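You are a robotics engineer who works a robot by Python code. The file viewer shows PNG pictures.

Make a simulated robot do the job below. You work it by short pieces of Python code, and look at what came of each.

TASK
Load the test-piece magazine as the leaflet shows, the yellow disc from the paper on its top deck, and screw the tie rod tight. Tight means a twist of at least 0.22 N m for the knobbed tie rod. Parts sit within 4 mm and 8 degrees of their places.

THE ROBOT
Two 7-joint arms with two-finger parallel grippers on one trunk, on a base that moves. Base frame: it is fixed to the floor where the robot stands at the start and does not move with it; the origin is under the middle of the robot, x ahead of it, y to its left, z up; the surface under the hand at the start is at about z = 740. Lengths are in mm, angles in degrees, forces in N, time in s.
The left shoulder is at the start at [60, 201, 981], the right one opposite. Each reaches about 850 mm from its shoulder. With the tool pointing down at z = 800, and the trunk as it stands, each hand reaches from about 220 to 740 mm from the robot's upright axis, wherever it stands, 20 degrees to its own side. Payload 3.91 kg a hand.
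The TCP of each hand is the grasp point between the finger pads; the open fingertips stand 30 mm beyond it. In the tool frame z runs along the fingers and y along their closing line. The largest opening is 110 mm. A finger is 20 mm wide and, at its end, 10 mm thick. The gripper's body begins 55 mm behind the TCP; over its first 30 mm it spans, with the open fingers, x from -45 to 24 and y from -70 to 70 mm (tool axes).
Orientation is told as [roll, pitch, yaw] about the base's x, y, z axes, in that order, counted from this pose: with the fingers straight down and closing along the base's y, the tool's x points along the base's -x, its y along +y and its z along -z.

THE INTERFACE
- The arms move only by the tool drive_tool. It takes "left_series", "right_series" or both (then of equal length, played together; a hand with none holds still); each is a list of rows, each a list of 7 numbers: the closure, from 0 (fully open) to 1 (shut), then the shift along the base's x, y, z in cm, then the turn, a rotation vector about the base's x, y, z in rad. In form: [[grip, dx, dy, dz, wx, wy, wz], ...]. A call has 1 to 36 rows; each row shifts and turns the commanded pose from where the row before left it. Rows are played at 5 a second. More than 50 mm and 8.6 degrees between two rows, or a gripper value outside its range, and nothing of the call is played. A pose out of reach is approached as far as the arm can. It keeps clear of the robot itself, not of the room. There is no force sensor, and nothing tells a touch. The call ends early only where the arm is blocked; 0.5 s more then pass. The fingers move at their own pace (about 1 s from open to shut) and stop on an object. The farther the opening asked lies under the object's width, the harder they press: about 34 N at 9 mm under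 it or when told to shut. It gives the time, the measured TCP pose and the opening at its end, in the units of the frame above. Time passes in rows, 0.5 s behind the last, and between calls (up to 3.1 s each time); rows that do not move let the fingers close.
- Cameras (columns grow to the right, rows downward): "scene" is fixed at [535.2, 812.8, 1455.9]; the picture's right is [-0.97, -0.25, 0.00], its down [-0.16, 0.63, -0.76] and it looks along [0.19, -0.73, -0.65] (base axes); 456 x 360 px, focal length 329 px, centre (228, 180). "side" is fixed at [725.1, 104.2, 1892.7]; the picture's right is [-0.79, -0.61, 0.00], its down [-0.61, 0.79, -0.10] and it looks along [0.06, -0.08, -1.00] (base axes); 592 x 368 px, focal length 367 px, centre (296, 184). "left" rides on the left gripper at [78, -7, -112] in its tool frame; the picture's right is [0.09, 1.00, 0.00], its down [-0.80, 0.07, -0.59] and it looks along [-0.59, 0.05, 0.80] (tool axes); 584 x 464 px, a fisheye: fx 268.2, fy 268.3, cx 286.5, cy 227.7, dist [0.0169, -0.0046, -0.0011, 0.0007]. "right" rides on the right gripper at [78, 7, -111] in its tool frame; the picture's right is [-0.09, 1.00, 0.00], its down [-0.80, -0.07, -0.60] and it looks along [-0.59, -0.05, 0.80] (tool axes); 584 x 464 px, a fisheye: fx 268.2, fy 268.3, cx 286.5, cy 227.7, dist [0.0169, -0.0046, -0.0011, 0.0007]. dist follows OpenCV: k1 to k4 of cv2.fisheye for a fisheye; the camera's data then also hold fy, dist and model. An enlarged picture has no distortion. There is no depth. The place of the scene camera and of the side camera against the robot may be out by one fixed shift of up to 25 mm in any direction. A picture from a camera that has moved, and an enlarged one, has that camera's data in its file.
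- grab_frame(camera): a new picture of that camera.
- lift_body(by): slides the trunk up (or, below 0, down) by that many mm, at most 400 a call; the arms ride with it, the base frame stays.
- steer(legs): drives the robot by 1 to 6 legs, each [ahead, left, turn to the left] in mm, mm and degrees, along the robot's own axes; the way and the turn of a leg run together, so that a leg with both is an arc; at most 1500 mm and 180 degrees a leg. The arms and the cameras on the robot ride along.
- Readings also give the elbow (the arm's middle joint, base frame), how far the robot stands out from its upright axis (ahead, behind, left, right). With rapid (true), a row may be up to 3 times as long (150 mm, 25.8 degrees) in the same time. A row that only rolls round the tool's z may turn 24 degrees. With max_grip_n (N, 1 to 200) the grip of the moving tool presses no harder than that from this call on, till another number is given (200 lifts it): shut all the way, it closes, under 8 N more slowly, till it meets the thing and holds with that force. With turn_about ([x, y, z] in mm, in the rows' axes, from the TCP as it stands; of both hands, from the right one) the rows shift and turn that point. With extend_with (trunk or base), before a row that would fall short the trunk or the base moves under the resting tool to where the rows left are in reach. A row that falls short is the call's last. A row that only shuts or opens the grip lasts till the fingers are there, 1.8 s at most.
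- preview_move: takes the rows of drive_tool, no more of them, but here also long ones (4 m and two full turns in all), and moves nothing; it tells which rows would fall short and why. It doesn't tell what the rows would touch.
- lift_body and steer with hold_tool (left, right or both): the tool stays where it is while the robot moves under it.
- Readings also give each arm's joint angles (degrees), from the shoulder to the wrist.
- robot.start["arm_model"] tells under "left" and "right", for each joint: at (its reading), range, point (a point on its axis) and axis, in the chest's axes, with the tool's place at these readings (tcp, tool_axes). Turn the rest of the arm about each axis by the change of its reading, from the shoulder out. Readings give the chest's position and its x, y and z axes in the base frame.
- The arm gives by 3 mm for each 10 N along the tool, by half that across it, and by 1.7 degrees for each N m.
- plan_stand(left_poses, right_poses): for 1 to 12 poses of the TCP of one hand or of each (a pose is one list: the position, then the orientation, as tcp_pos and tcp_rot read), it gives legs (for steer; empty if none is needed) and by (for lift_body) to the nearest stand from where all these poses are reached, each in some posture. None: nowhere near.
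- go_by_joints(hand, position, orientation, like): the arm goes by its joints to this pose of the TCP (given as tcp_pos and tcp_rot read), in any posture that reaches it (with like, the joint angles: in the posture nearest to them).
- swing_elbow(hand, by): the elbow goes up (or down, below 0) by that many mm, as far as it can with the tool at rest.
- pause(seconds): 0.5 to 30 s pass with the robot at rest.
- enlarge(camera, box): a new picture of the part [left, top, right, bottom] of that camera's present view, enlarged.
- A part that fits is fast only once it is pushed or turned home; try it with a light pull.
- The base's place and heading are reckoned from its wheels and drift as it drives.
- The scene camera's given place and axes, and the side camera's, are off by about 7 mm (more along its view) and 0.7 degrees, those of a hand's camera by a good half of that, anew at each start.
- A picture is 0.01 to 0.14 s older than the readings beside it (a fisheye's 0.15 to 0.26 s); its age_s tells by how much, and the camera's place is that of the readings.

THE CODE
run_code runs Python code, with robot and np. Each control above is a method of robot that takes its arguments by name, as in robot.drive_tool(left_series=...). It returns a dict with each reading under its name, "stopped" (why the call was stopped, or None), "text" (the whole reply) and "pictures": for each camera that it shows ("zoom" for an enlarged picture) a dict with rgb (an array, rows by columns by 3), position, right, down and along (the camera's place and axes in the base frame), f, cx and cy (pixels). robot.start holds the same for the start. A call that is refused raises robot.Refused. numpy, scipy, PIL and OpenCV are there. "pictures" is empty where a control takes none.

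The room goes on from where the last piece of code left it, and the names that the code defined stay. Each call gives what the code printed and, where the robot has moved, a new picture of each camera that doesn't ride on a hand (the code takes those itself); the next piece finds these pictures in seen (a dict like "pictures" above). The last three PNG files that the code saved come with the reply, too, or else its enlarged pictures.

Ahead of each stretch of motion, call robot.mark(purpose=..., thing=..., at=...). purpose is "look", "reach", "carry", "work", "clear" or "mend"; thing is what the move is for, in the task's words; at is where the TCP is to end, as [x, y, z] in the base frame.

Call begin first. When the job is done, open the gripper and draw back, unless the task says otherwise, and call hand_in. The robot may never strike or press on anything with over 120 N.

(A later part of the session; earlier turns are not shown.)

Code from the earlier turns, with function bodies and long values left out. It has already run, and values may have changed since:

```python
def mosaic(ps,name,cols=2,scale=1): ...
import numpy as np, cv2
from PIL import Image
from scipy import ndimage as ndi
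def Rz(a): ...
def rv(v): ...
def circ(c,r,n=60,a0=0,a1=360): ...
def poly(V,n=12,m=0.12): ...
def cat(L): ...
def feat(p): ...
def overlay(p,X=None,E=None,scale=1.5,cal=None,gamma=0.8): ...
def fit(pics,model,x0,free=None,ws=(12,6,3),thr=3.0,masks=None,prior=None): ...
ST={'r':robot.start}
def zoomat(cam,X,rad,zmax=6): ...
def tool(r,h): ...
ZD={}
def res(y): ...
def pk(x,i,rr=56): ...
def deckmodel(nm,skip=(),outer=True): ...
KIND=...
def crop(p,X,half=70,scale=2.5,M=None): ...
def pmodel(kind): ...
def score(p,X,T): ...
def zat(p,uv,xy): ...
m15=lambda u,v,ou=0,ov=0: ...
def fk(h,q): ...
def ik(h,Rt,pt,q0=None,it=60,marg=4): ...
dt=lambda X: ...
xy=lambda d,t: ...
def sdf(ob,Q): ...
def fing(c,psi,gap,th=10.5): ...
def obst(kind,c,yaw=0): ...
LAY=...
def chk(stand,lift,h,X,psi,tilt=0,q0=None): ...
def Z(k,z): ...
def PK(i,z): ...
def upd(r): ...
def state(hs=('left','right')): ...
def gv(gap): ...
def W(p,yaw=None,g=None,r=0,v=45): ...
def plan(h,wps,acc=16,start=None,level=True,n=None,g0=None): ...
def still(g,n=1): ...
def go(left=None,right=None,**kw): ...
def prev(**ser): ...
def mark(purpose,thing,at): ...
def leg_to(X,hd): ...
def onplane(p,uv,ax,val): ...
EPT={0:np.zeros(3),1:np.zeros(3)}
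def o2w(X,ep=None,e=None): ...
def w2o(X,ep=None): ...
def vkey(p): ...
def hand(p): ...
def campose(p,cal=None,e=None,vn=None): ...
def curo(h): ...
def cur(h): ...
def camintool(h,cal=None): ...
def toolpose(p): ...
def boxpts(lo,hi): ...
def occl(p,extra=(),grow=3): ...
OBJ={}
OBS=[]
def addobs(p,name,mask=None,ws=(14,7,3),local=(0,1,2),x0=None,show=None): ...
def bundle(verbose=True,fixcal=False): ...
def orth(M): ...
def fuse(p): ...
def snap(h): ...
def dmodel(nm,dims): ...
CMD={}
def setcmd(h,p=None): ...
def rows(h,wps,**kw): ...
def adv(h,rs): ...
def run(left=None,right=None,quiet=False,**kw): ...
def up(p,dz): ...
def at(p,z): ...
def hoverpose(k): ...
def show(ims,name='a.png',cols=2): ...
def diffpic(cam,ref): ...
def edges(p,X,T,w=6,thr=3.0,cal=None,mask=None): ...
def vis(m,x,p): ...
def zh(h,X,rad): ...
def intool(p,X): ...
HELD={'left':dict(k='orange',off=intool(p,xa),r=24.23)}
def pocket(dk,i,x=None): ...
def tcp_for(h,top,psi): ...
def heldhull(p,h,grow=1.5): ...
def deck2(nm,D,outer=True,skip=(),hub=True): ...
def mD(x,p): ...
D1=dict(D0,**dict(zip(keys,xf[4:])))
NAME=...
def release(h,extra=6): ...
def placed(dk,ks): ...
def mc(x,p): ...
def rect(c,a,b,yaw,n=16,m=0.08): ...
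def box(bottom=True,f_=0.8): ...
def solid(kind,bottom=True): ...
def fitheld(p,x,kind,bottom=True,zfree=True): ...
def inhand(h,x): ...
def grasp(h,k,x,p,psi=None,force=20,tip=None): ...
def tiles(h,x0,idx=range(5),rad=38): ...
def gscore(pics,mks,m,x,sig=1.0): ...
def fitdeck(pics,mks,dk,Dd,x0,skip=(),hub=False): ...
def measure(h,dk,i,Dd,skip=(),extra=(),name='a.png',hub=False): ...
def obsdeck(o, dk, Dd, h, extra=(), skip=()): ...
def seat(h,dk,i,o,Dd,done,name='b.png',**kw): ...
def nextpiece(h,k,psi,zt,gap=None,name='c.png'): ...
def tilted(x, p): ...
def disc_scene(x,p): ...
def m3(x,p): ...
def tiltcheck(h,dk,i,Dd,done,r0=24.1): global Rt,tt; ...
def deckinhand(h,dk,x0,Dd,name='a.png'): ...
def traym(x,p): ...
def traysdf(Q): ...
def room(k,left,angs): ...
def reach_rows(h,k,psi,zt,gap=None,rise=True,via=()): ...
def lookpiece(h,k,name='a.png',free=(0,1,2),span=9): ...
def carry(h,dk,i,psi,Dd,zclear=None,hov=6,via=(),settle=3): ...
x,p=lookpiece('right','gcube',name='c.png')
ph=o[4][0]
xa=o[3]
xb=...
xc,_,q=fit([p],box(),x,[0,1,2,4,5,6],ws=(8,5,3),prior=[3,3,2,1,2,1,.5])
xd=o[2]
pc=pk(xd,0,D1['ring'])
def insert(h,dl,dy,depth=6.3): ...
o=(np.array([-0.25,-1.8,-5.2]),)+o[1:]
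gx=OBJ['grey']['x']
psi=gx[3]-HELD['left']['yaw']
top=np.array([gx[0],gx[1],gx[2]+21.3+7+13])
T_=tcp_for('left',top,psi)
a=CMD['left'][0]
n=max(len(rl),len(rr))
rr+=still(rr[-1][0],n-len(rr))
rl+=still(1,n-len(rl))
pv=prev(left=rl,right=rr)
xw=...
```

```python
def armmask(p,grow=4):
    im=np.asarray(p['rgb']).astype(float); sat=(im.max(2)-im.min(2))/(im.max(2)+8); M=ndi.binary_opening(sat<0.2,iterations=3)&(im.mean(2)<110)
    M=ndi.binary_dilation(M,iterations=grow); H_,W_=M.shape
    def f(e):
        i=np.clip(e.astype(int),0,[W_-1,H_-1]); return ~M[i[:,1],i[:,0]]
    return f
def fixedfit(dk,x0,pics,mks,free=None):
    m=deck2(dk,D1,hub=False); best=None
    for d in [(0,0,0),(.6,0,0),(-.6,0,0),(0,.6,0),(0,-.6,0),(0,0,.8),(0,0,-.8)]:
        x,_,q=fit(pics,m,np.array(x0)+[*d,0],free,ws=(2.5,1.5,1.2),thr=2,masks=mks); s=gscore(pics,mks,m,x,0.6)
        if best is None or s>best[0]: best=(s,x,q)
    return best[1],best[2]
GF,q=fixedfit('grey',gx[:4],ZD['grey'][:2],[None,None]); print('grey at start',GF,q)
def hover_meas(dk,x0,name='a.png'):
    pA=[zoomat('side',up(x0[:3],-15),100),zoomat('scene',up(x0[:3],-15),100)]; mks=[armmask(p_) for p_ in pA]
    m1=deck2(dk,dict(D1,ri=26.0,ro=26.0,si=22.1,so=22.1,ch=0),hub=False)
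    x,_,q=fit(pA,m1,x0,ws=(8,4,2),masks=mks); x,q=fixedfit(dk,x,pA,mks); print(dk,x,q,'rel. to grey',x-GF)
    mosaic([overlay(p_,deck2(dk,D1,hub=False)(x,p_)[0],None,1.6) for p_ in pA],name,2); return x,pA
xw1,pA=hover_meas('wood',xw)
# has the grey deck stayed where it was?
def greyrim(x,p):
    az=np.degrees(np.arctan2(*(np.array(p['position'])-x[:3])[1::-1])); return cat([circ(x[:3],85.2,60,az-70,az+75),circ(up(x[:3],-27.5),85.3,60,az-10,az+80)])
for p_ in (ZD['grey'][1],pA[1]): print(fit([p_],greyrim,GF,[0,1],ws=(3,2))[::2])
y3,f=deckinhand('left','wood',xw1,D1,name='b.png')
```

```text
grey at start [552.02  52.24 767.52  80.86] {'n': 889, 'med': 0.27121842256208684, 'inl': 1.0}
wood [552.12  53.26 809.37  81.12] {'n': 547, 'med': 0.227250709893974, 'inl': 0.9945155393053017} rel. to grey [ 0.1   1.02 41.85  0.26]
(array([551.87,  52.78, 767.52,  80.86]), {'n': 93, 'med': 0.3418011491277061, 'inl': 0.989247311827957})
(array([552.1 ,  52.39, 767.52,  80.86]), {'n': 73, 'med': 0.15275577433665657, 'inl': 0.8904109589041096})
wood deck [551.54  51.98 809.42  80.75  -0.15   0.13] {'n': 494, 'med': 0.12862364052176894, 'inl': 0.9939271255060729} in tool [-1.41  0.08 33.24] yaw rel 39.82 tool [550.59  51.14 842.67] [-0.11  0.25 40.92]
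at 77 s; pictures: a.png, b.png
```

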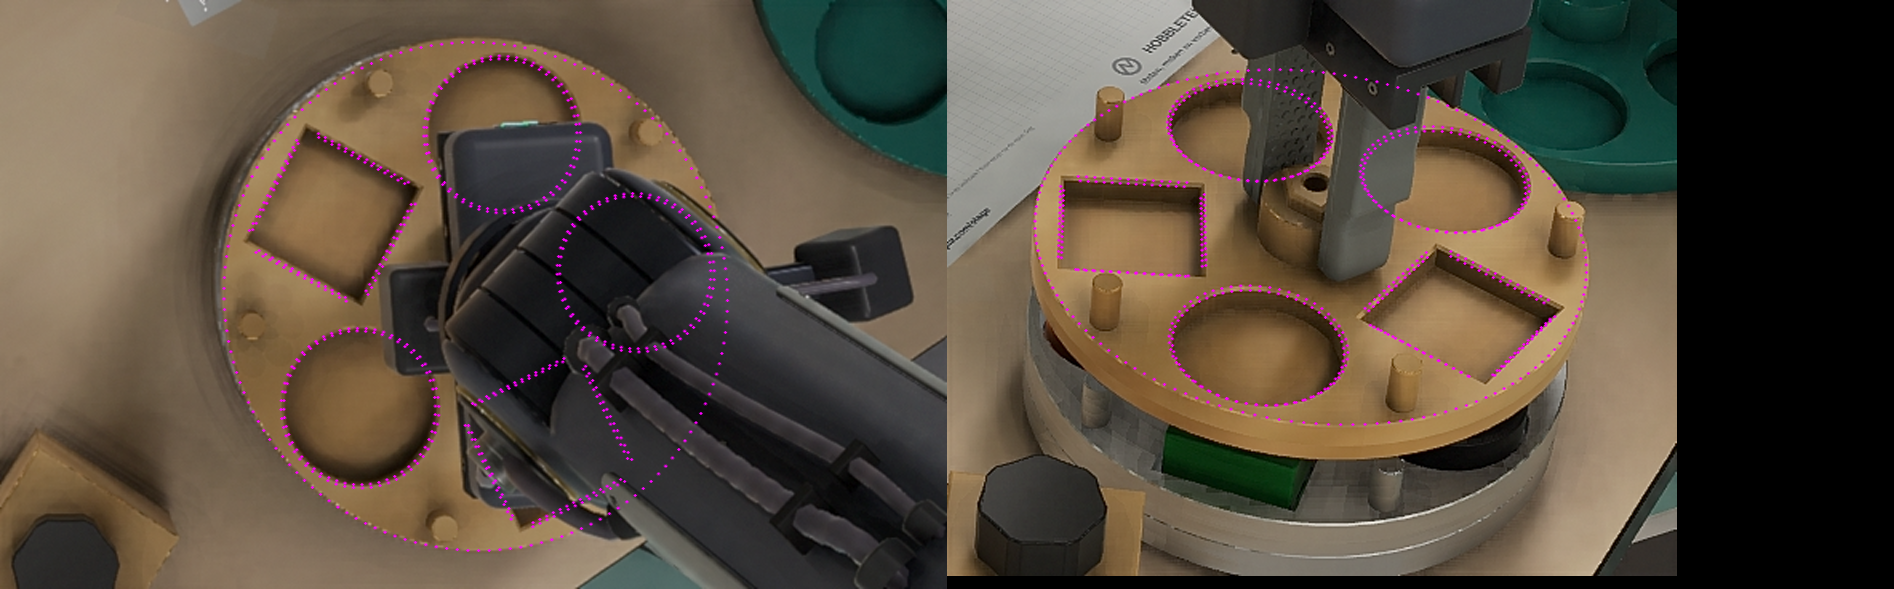

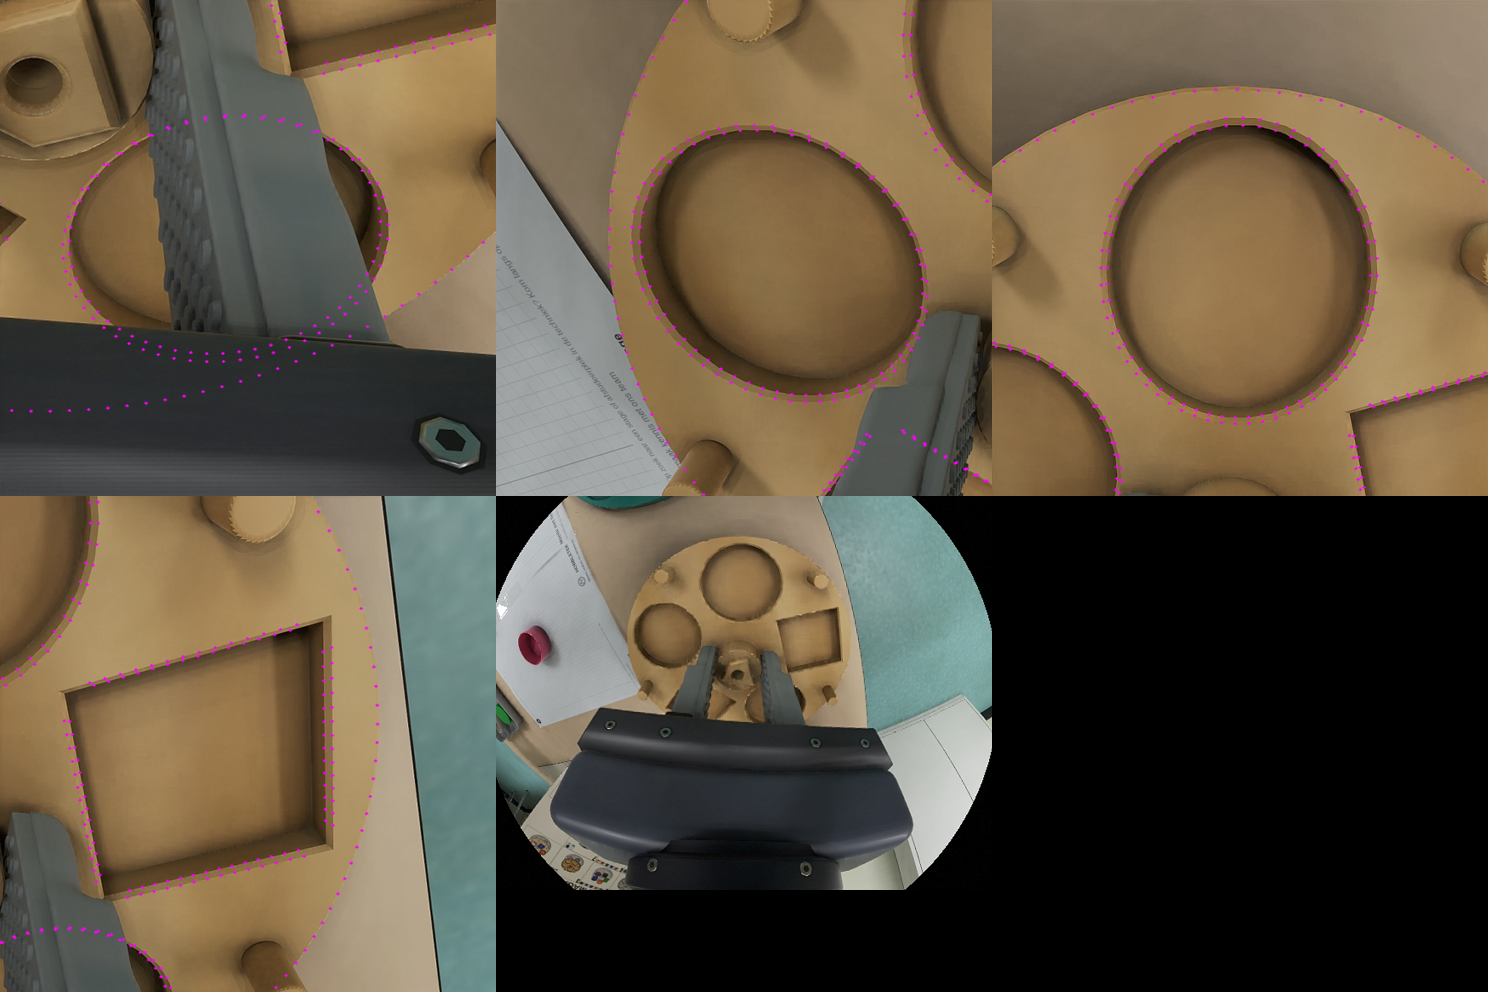

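```python
a,y_=CMD['left']; d=GF-xw1
T1=a+[d[0],d[1],-5.0]
rs=rows('left',[W(T1,y_+d[3],v=3)],acc=4)+still(1,3)
mark('carry','wooden deck',T1); run(left=rs)
xw2,pA=hover_meas('wood',xw1+[d[0],d[1],-5,d[3]])
```

```text
left rows 6 cmd [550.9   50.28 836.91] 40.77 err [ 0.2  -0.36  0.49] rot [-0.1   0.2  40.87] gap 31.4 t 78.7
wood [552.8   51.78 804.63  81.16] {'n': 556, 'med': 0.23603154965702355, 'inl': 1.0} rel. to grey [ 0.78 -0.45 37.11  0.29]
at 79 s; pictures: scene, side, a.png
```

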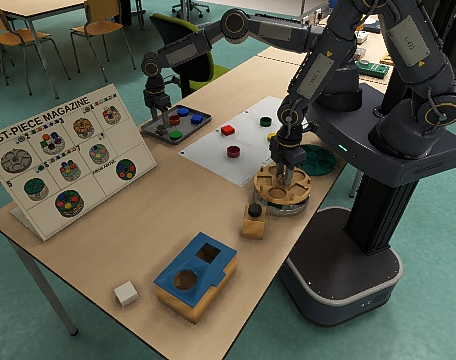

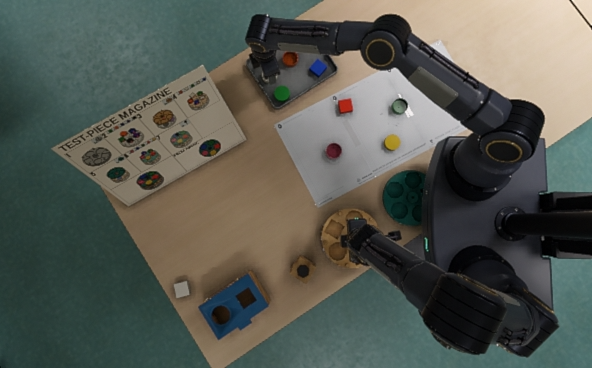

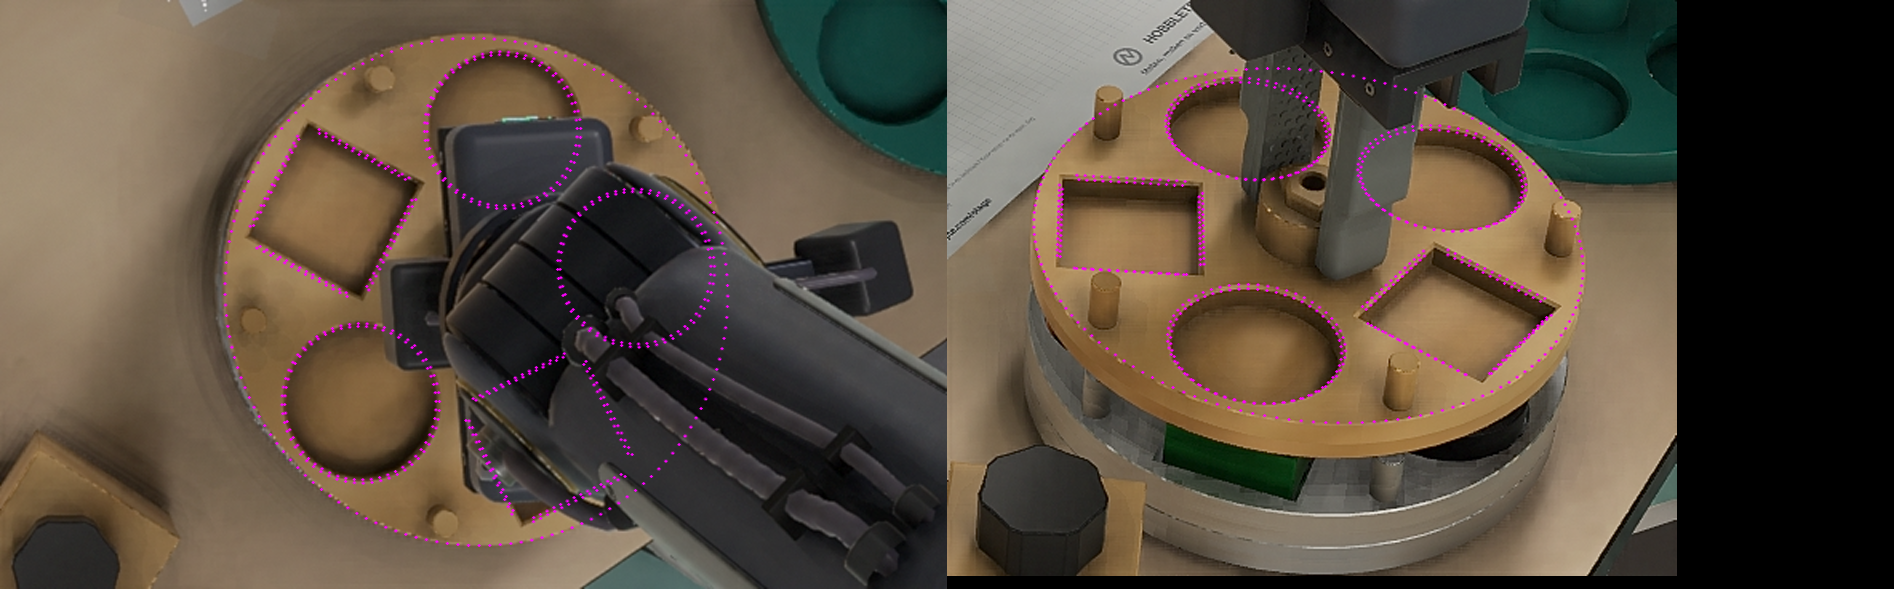

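```python
a,y_=CMD['left']; d=GF-xw2
T1=a+[d[0]*0.9,d[1]*0.9,-1.2]; T2=at(T1,a[2]-8.6)
rs=rows('left',[W(T1,r=0.6,v=2),W(T2,v=3)],acc=3)+still(1,2)
mark('carry','wooden deck',T2); run(left=rs)
xw3,pA=hover_meas('wood',xw2+[d[0],d[1],-8.4,0])
y3,f=deckinhand('left','wood',xw3,D1,name='b.png')
```

```text
left rows 7 cmd [550.2   50.68 828.31] 40.77 err [ 0.9  -0.17  3.19] rot [ 0.1   0.   40.47] gap 31.4 t 80.2
wood [551.75  52.77 798.31  80.72] {'n': 613, 'med': 0.19161930218227521, 'inl': 0.99836867862969} rel. to grey [-0.27  0.54 30.8  -0.14]
wood deck [552.19  51.59 798.13  80.47  -0.01   0.1 ] {'n': 486, 'med': 0.1336992161709029, 'inl': 0.9917695473251029} in tool [-1.41  0.03 33.19] yaw rel 39.90 tool [551.19  50.63 831.32] [ 0.07  0.05 40.57]
at 80 s; pictures: scene, side, a.png, b.png
```

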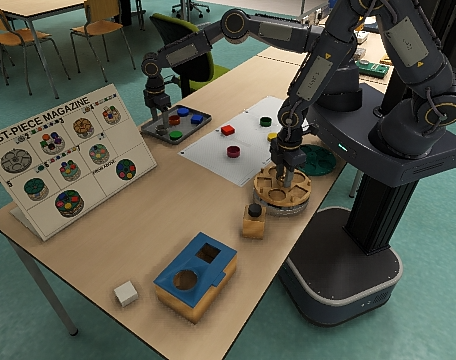

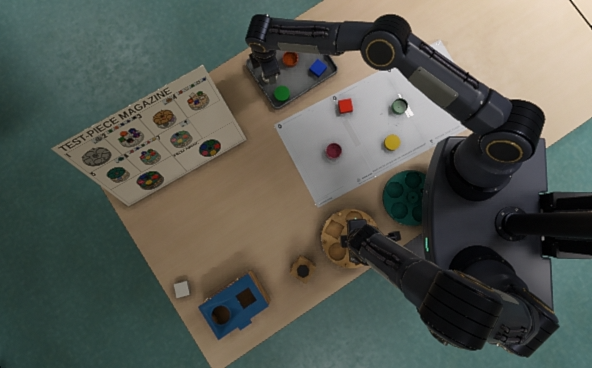

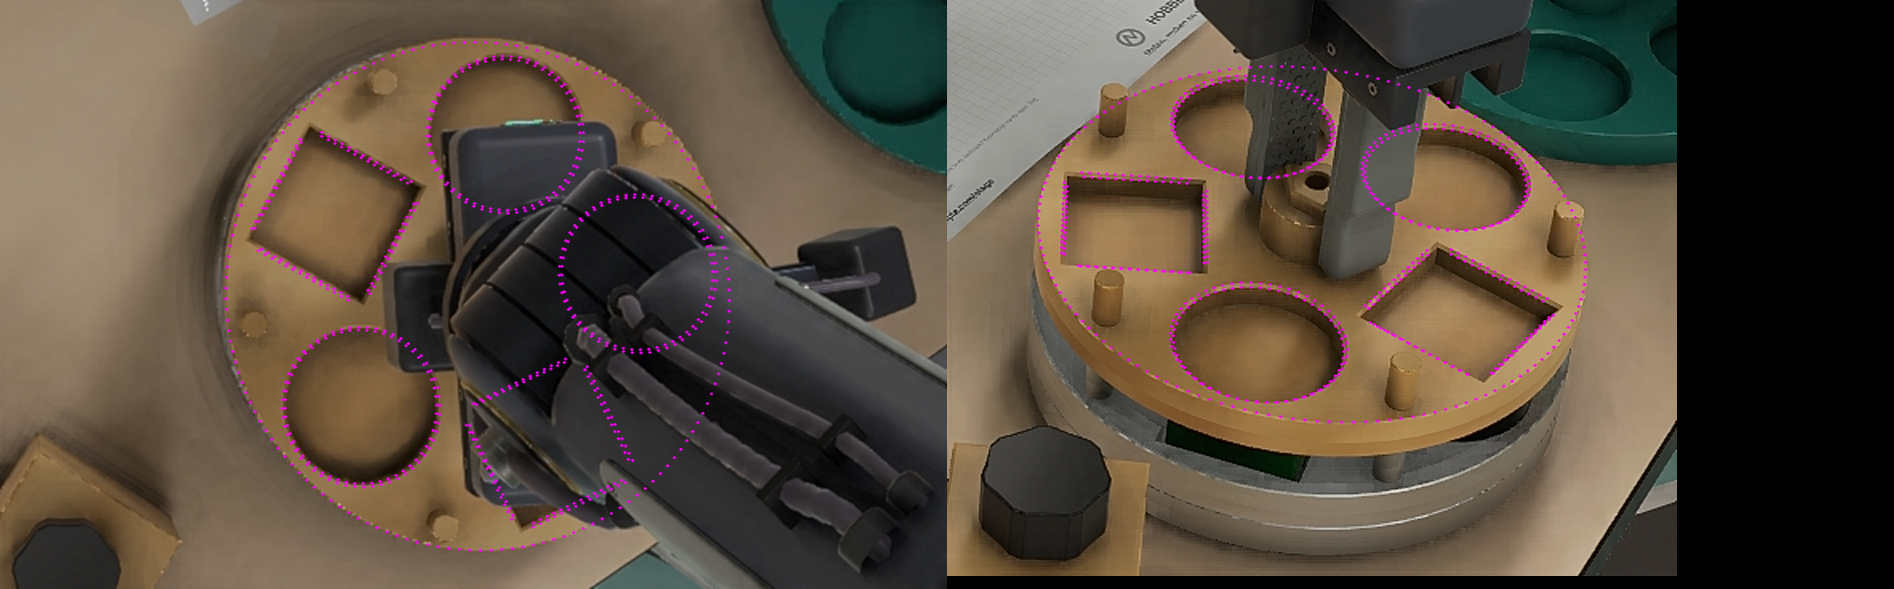

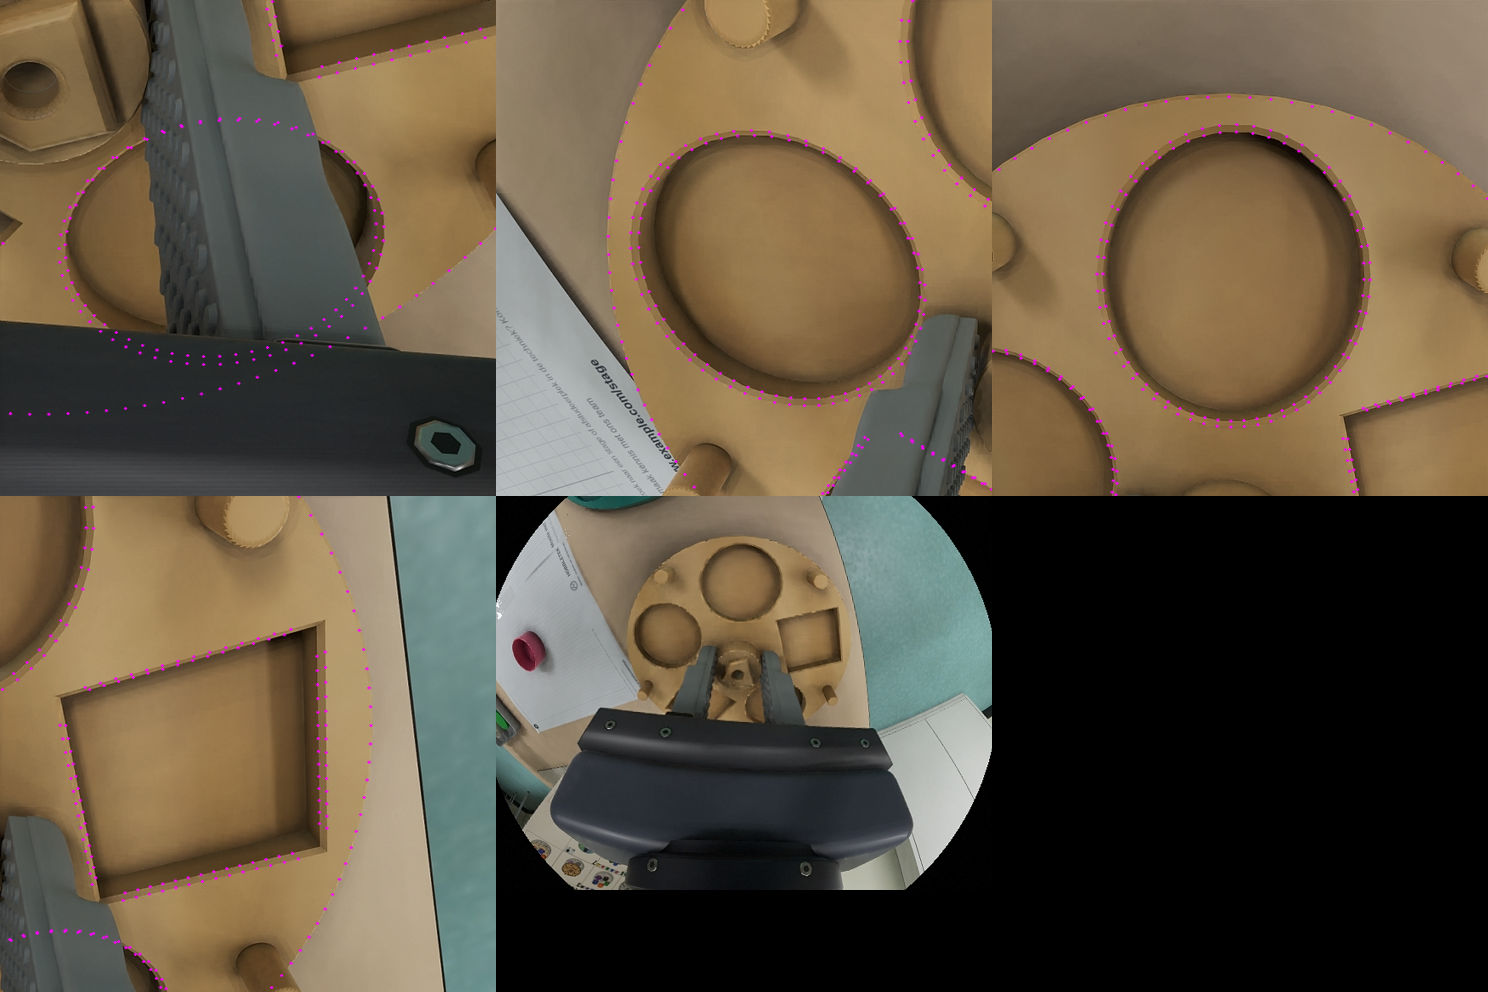

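```python
ps=pA[1]
def rimb(x,p):
    az=np.degrees(np.arctan2(*(np.array(p['position'])-x[:3])[1::-1])); return circ(x[:3],85.35,80,az-60,az+60)
for z0 in (12,14,16): print('wood bottom',xw3[2]-fit([ps],rimb,up(xw3[:3],-z0),[2],ws=(2,1.5))[0][2])
print('wood top rim',xw3[2]-fit([ps],rimb,up(xw3[:3],-0.2),[2],ws=(2,1.5))[0][2])
def pins(x,p): return cat([circ(up(pk(GF,j+.5,x[0]),x[1]),x[2],16) for j in range(5)])
print('grey pins',fit(ZD['grey'][:3],pins,[78,16,4.0],ws=(3,2,1.5))[::2])
def pinsw(x,p): return cat([circ(up(pk(xw3,j+.5,x[0]),x[1]),x[2],16) for j in range(5)])
print('wood pins',fit(pA,pinsw,[78,16,4.0],ws=(3,2,1.5))[::2])
p0_=ZD['grey'][1]
for z0 in (13,14,15,27,28,29): print('grey',z0,GF[2]-fit([p0_],rimb,up(GF[:3],-z0),[2],ws=(1.5,1.2))[0][2])
im=overlay(ps,None,None,4.5,gamma=0.5); Image.fromarray(im[800:1500,200:1800]).save('a.png')
```

```text
wood bottom 12.785191593600985
wood bottom 14.255556057088597
wood bottom 14.25229569458304
wood top rim 0.02600562079453539
grey pins (array([78.03, 15.48,  4.06]), {'n': 182, 'med': 0.2675463016895556, 'inl': 0.9945054945054945})
wood pins (array([77.95, 15.91,  4.21]), {'n': 84, 'med': 0.44241745531948007, 'inl': 0.9880952380952381})
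grey 13 13.967271476950259
grey 14 14.038573557596465
grey 15 15.159697110852562
grey 27 26.017187784593375
grey 28 28.026201133607856
grey 29 29.56776515560955
at 80 s; pictures: a.png
```

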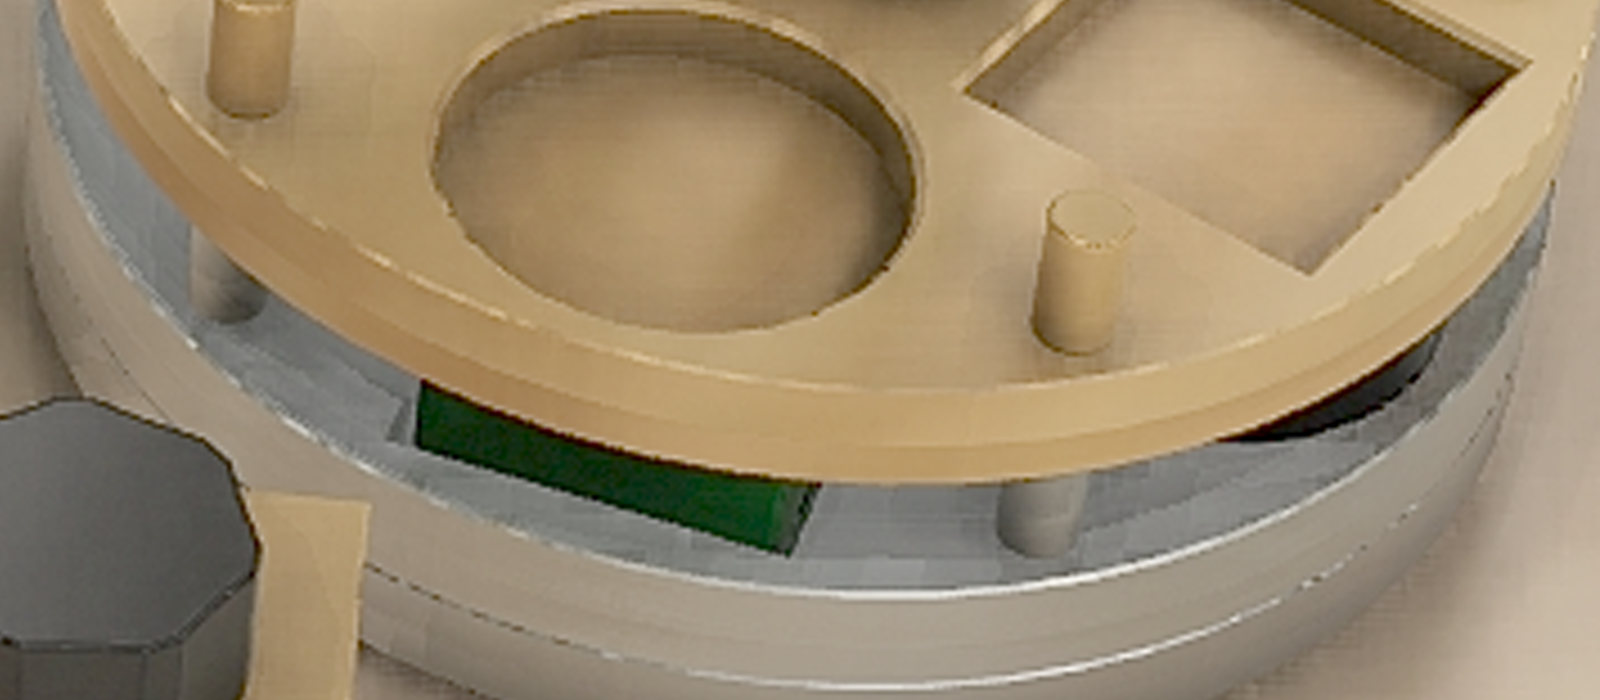

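```python
mark('clear','wooden deck',CMD['left'][0]); run(left=still(gv(44)))
setcmd('left'); a,y_=CMD['left']
bo=o2w([*ST['r']['robot x, y, heading'][:2],0]); hd=ST['r']['robot x, y, heading'][2]+EPT[2][2]
PK_L=bo+Rz(hd)@[490,420,0]+[0,0,915]
rs=rows('left',[W(at(a,905),r=(45,80)),W(PK_L,hd-19,gv(56))])
print(prev(left=rs)); mark('clear','wooden deck',PK_L); run(left=rs)
OBJ['wood_table']=OBJ['wood']; OBS[:]=[(a_,('wood_table' if b_=='wood' else b_),c_,d_,e_) for a_,b_,c_,d_,e_ in OBS]
pA=[zoomat('side',up(xw3[:3],-15),100),zoomat('scene',up(xw3[:3],-15),100)]
WF,q=fixedfit('wood',xw3,pA,[None,None]); print('wood on the magazine',WF,WF-GF,q)
OBJ['wood']=dict(OBJ['wood_table'],x=np.array([*WF,1.0]),h=None); OBJ['wood']['x'][2]-=0.3
x,p=lookpiece('right','wcup')
mosaic([overlay(p_,None,None,1.5) for p_ in pA],'b.png',2)
def proom(dk,k,done,angs):
    g_=OBJ[dk]['x']; i=LAY[dk].index(k); c=pk(g_,i,54.8)
    obs=[('c',g_[:2],15.9)]+[obst(KIND[j],pk(g_,LAY[dk].index(j),54.8),g_[3]-72*LAY[dk].index(j)) for j in done]
    if dk!='teal': obs+=[('c',pk(g_,j+.5,78)[:2],4.2) for j in range(5)]
    print(k,' '.join('%d:%.0f'%(a_,min(sdf(o_,fing(c,a_,48.5,9.6)).min() for o_ in obs)) for a_ in angs))
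proom('wood','wcup',[],range(-40,110,10)); proom('wood','gdisc',['wcup'],range(-70,110,10)); proom('wood','ocup',['wcup','gdisc'],range(-40,110,10))
```

```text
left rows 1 cmd [550.2   50.68 828.31] 40.77 err [ 1.   -0.17 -0.61] rot [ 0.1  -0.1  40.47] gap 44.6 t 81.0
every row is in reach
left rows 13 cmd [429.43 418.75 915.  ] 17.37 err [-1.76 -0.98  1.8 ] rot [-0.2  -0.1  17.37] gap 55.5 t 84.6
wood on the magazine [551.75  52.03 797.71  80.69] [-0.27 -0.2  30.19 -0.18] {'n': 772, 'med': 0.22694050971605356, 'inl': 1.0}
wcup seen [1056.88 -208.12  765.01   24.34    0.  ] was [1057.02 -205.67  763.82   24.34    0.  ] {'n': 86, 'med': 0.1069393924542992, 'inl': 1.0} in tool [ 0.   -0.11 46.89]
wcup -40:5 -30:4 -20:5 -10:8 0:13 10:8 20:7 30:8 40:7 50:7 60:8 70:7 80:9 90:13 100:8
gdisc -70:7 -60:7 -50:8 -40:7 -30:8 -20:12 -10:9 0:5 10:4 20:5 30:5 40:4 50:4 60:5 70:5 80:6 90:5 100:5
ocup -40:6 -30:4 -20:4 -10:5 0:4 10:4 20:6 30:10 40:11 50:7 60:8 70:8 80:8 90:7 100:8
at 85 s; pictures: scene, side, a.png, b.png
```

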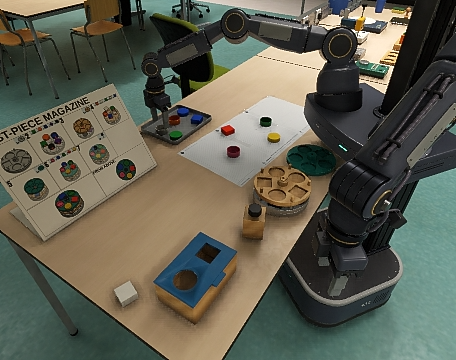

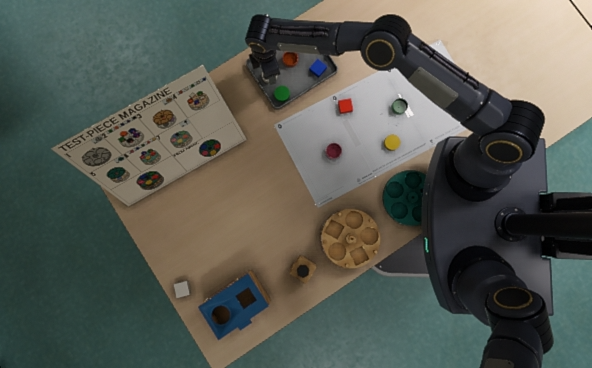

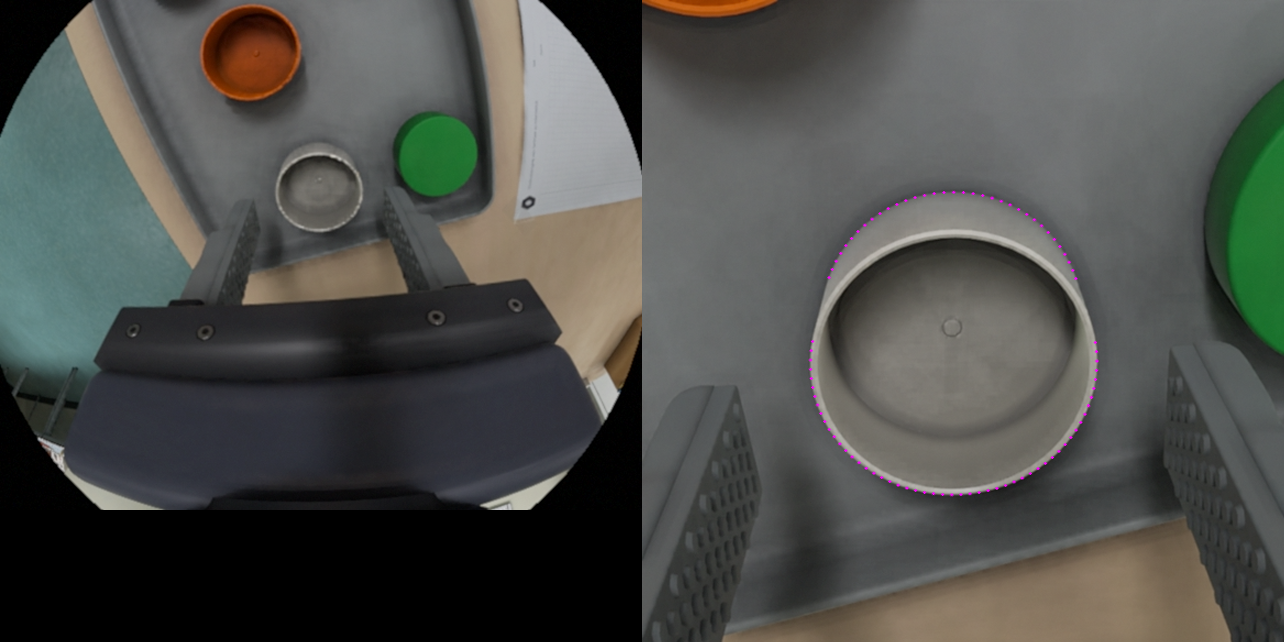

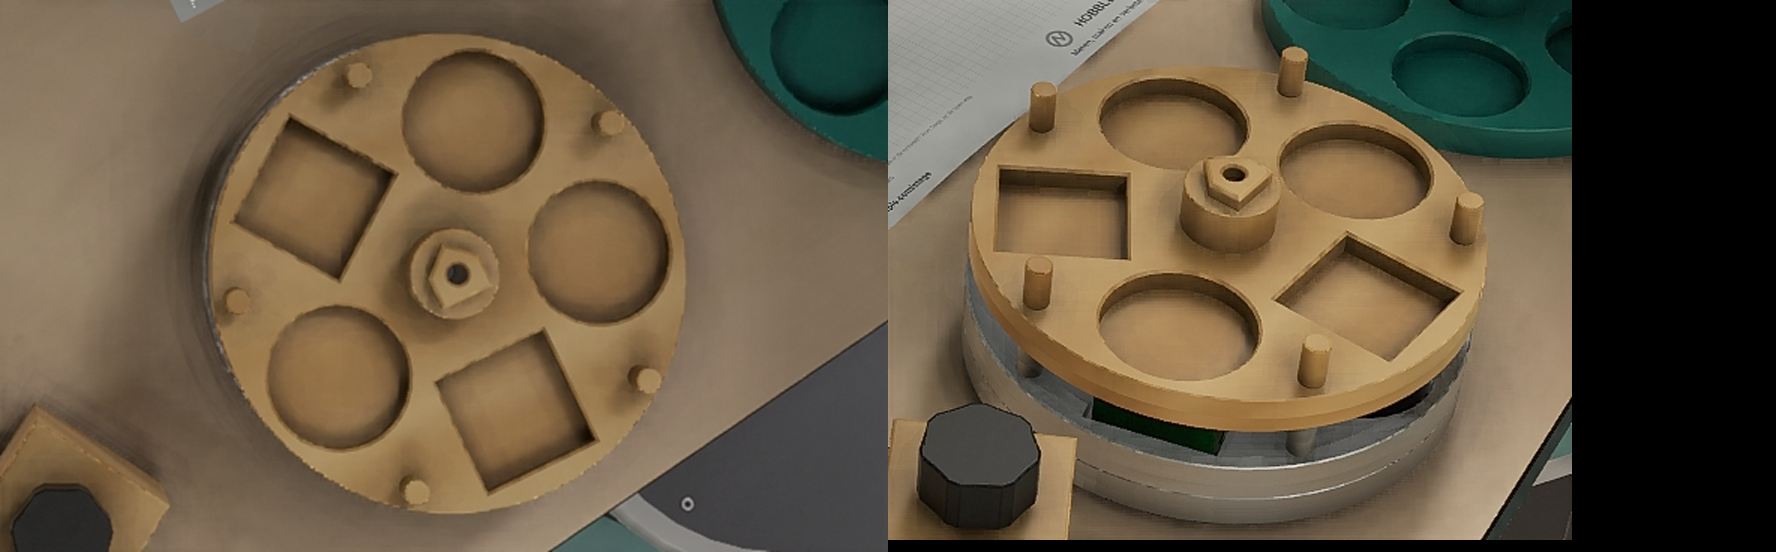

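```python
addobs(p,'wcup',ws=(6,3))
if grasp('right','wcup',x,p,force=28):
    carry('right','wood',3,88,D1)
    o=measure('right','wood',3,D1,name='c.png')
    upd(robot.pause(seconds=0.8))
    o=measure('right','wood',3,D1)
```

```text
right rows 6 cmd [1056.88 -208.12  783.61] 57.77 err [ 0.31  2.22 -0.31] rot [ 0.    0.1  57.87] gap 47.4 t 87.3
held {'k': 'wcup', 'off': array([ 1.44, -0.01, 17.9 ]), 'r': np.float64(24.340091280503348), 'yaw': 0, 'rest': []} {'n': 79, 'med': 0.15423302071708742, 'inl': 0.9113924050632911}
right rows 22 cmd [512.82  14.93 842.71] 88.0 err [ 1.02  1.64 -1.71] rot [-0.1   0.3  88.27] gap 47.4 t 92.5
piece in tool [ 1.62 -0.05 17.78] {'n': 81, 'med': 0.2892532603336051, 'inl': 0.7037037037037037}
deck [551.96  50.88 796.72  80.51] {'n': 241, 'med': 0.21004628991190208, 'inl': 0.9585062240663901, 's': 272}
delta [-1.33 -1.95 -5.65] dyaw 0.00 tool [514.17  16.13 841.55] [-0.13  0.31 88.2 ]
piece in tool [ 1.35 -0.15 18.67] {'n': 77, 'med': 0.31789872956495413, 'inl': 0.7532467532467533}
deck [551.59  51.21 796.94  80.51] {'n': 279, 'med': 0.21016709020162028, 'inl': 0.989247311827957, 's': 271}
delta [-1.76 -1.84 -4.54] dyaw 0.00 tool [514.12  16.08 841.55] [-0.13  0.31 88.2 ]
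at 93 s; pictures: scene, side, b.png, c.png, a.png
```

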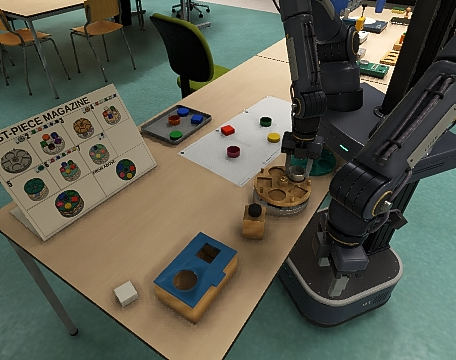

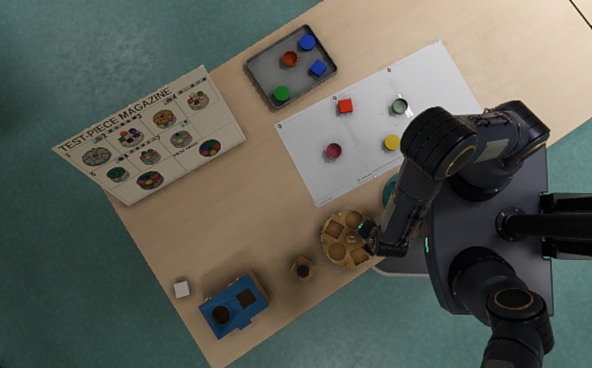

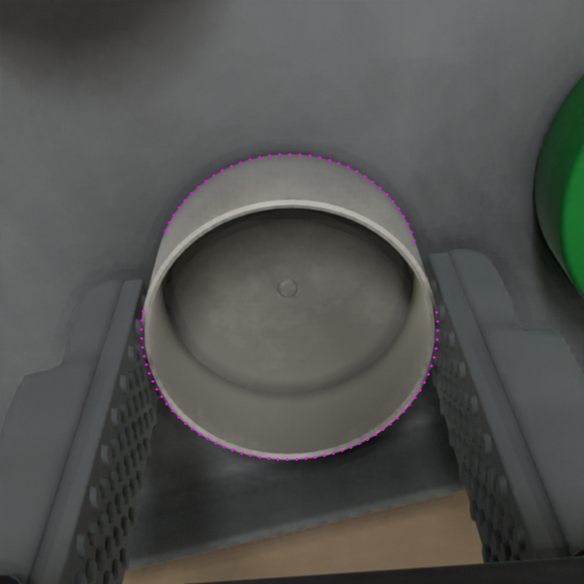

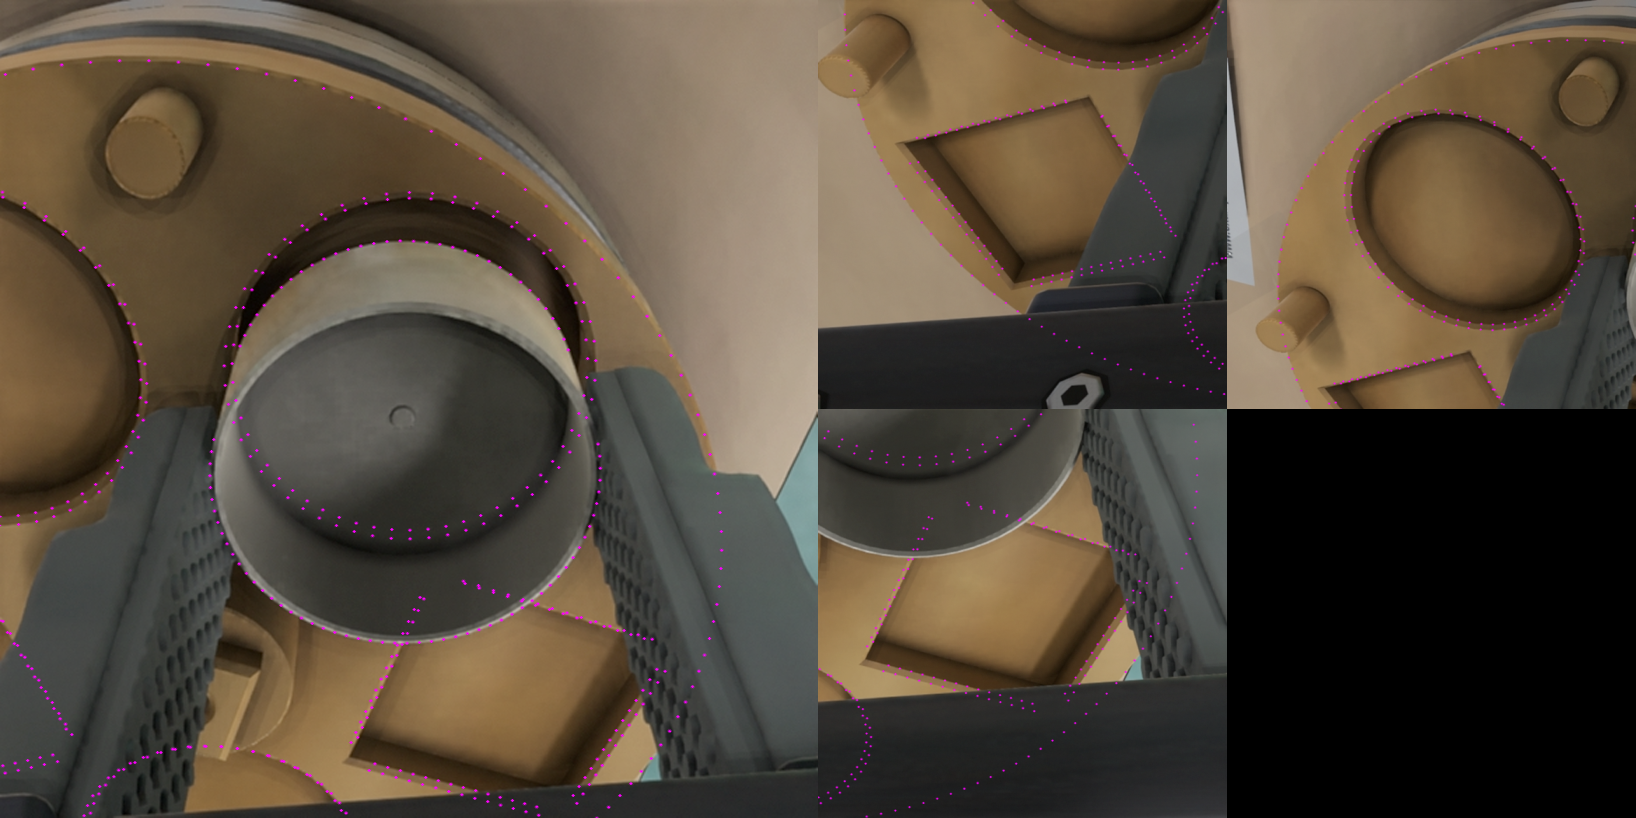

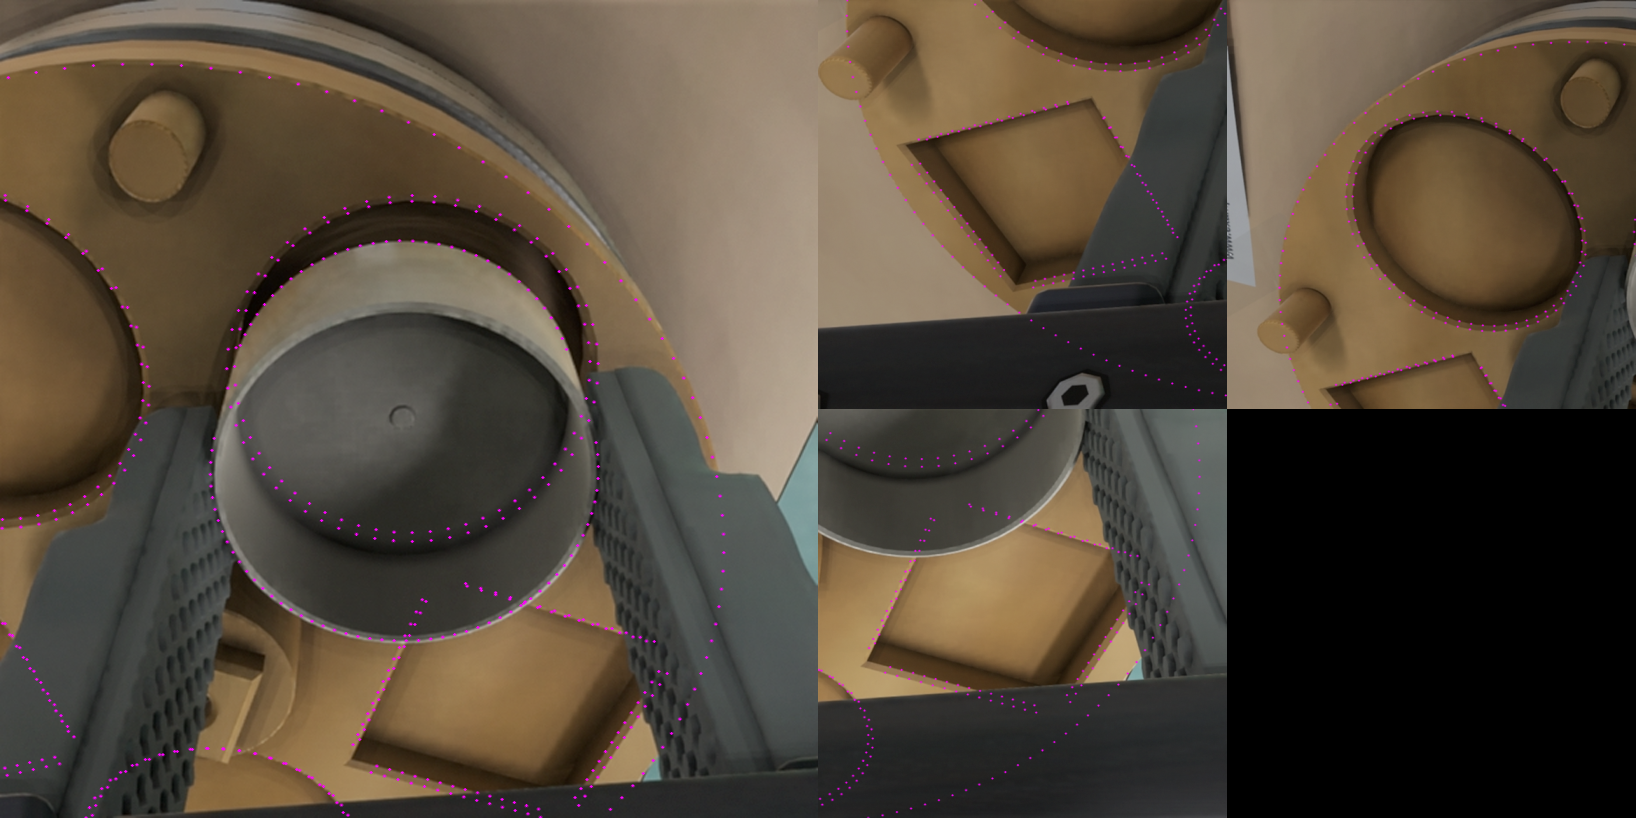

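```python
def cuprim(p0):
    R_,t_=toolpose(p0)
    def m(x,p):  # centre in tool, rx, ry, wall, tilt, H, rb
        a=np.radians(np.arange(0,360,4)); Rl=R_@rv(np.radians([0,x[6],0])); L=[]
        T=np.stack([-np.sin(a),np.cos(a),0*a],-1)
        for w_ in (0,x[5]): L.append((np.stack([(x[3]-w_)*np.cos(a),(x[4]-w_)*np.sin(a),0*a+0.1],-1)@Rl.T+t_+R_@x[:3],T@Rl.T))
        a=np.radians(np.arange(-55,56,4)); L.append((np.stack([x[3]*np.cos(a),x[4]*np.sin(a),0*a+x[7]],-1)@Rl.T+t_+R_@x[:3],np.stack([-np.sin(a),np.cos(a),0*a],-1)@Rl.T))
        return cat(L)
    return m
ph=o[4][0]; ims=[]
for p_,x0 in ((p,[0,-0.1,46.9]),(ph,[1.44,0,17.9])):
    m=cuprim(p_); xr,_,q=fit([p_],m,[*x0,24.2,24.1,1.2,0,21],[0,1,3,4,5,7],ws=(5,3,2.5),thr=1.5); print(xr,q)
    ims.append(overlay(p_,m(xr,p_)[0][::2],None,2.2,gamma=0.9)[250:1100,200:1100])
mosaic(ims,'a.png',2)
```

```text
[ 0.01 -0.11 46.9  24.48 24.4   1.31  0.   20.17] {'n': 198, 'med': 0.07094643382780366, 'inl': 1.0}
[ 1.45 -0.01 17.9  23.95 23.92  0.8   0.   22.7 ] {'n': 151, 'med': 0.1365855311093647, 'inl': 0.9139072847682119}
at 93 s; pictures: a.png
```

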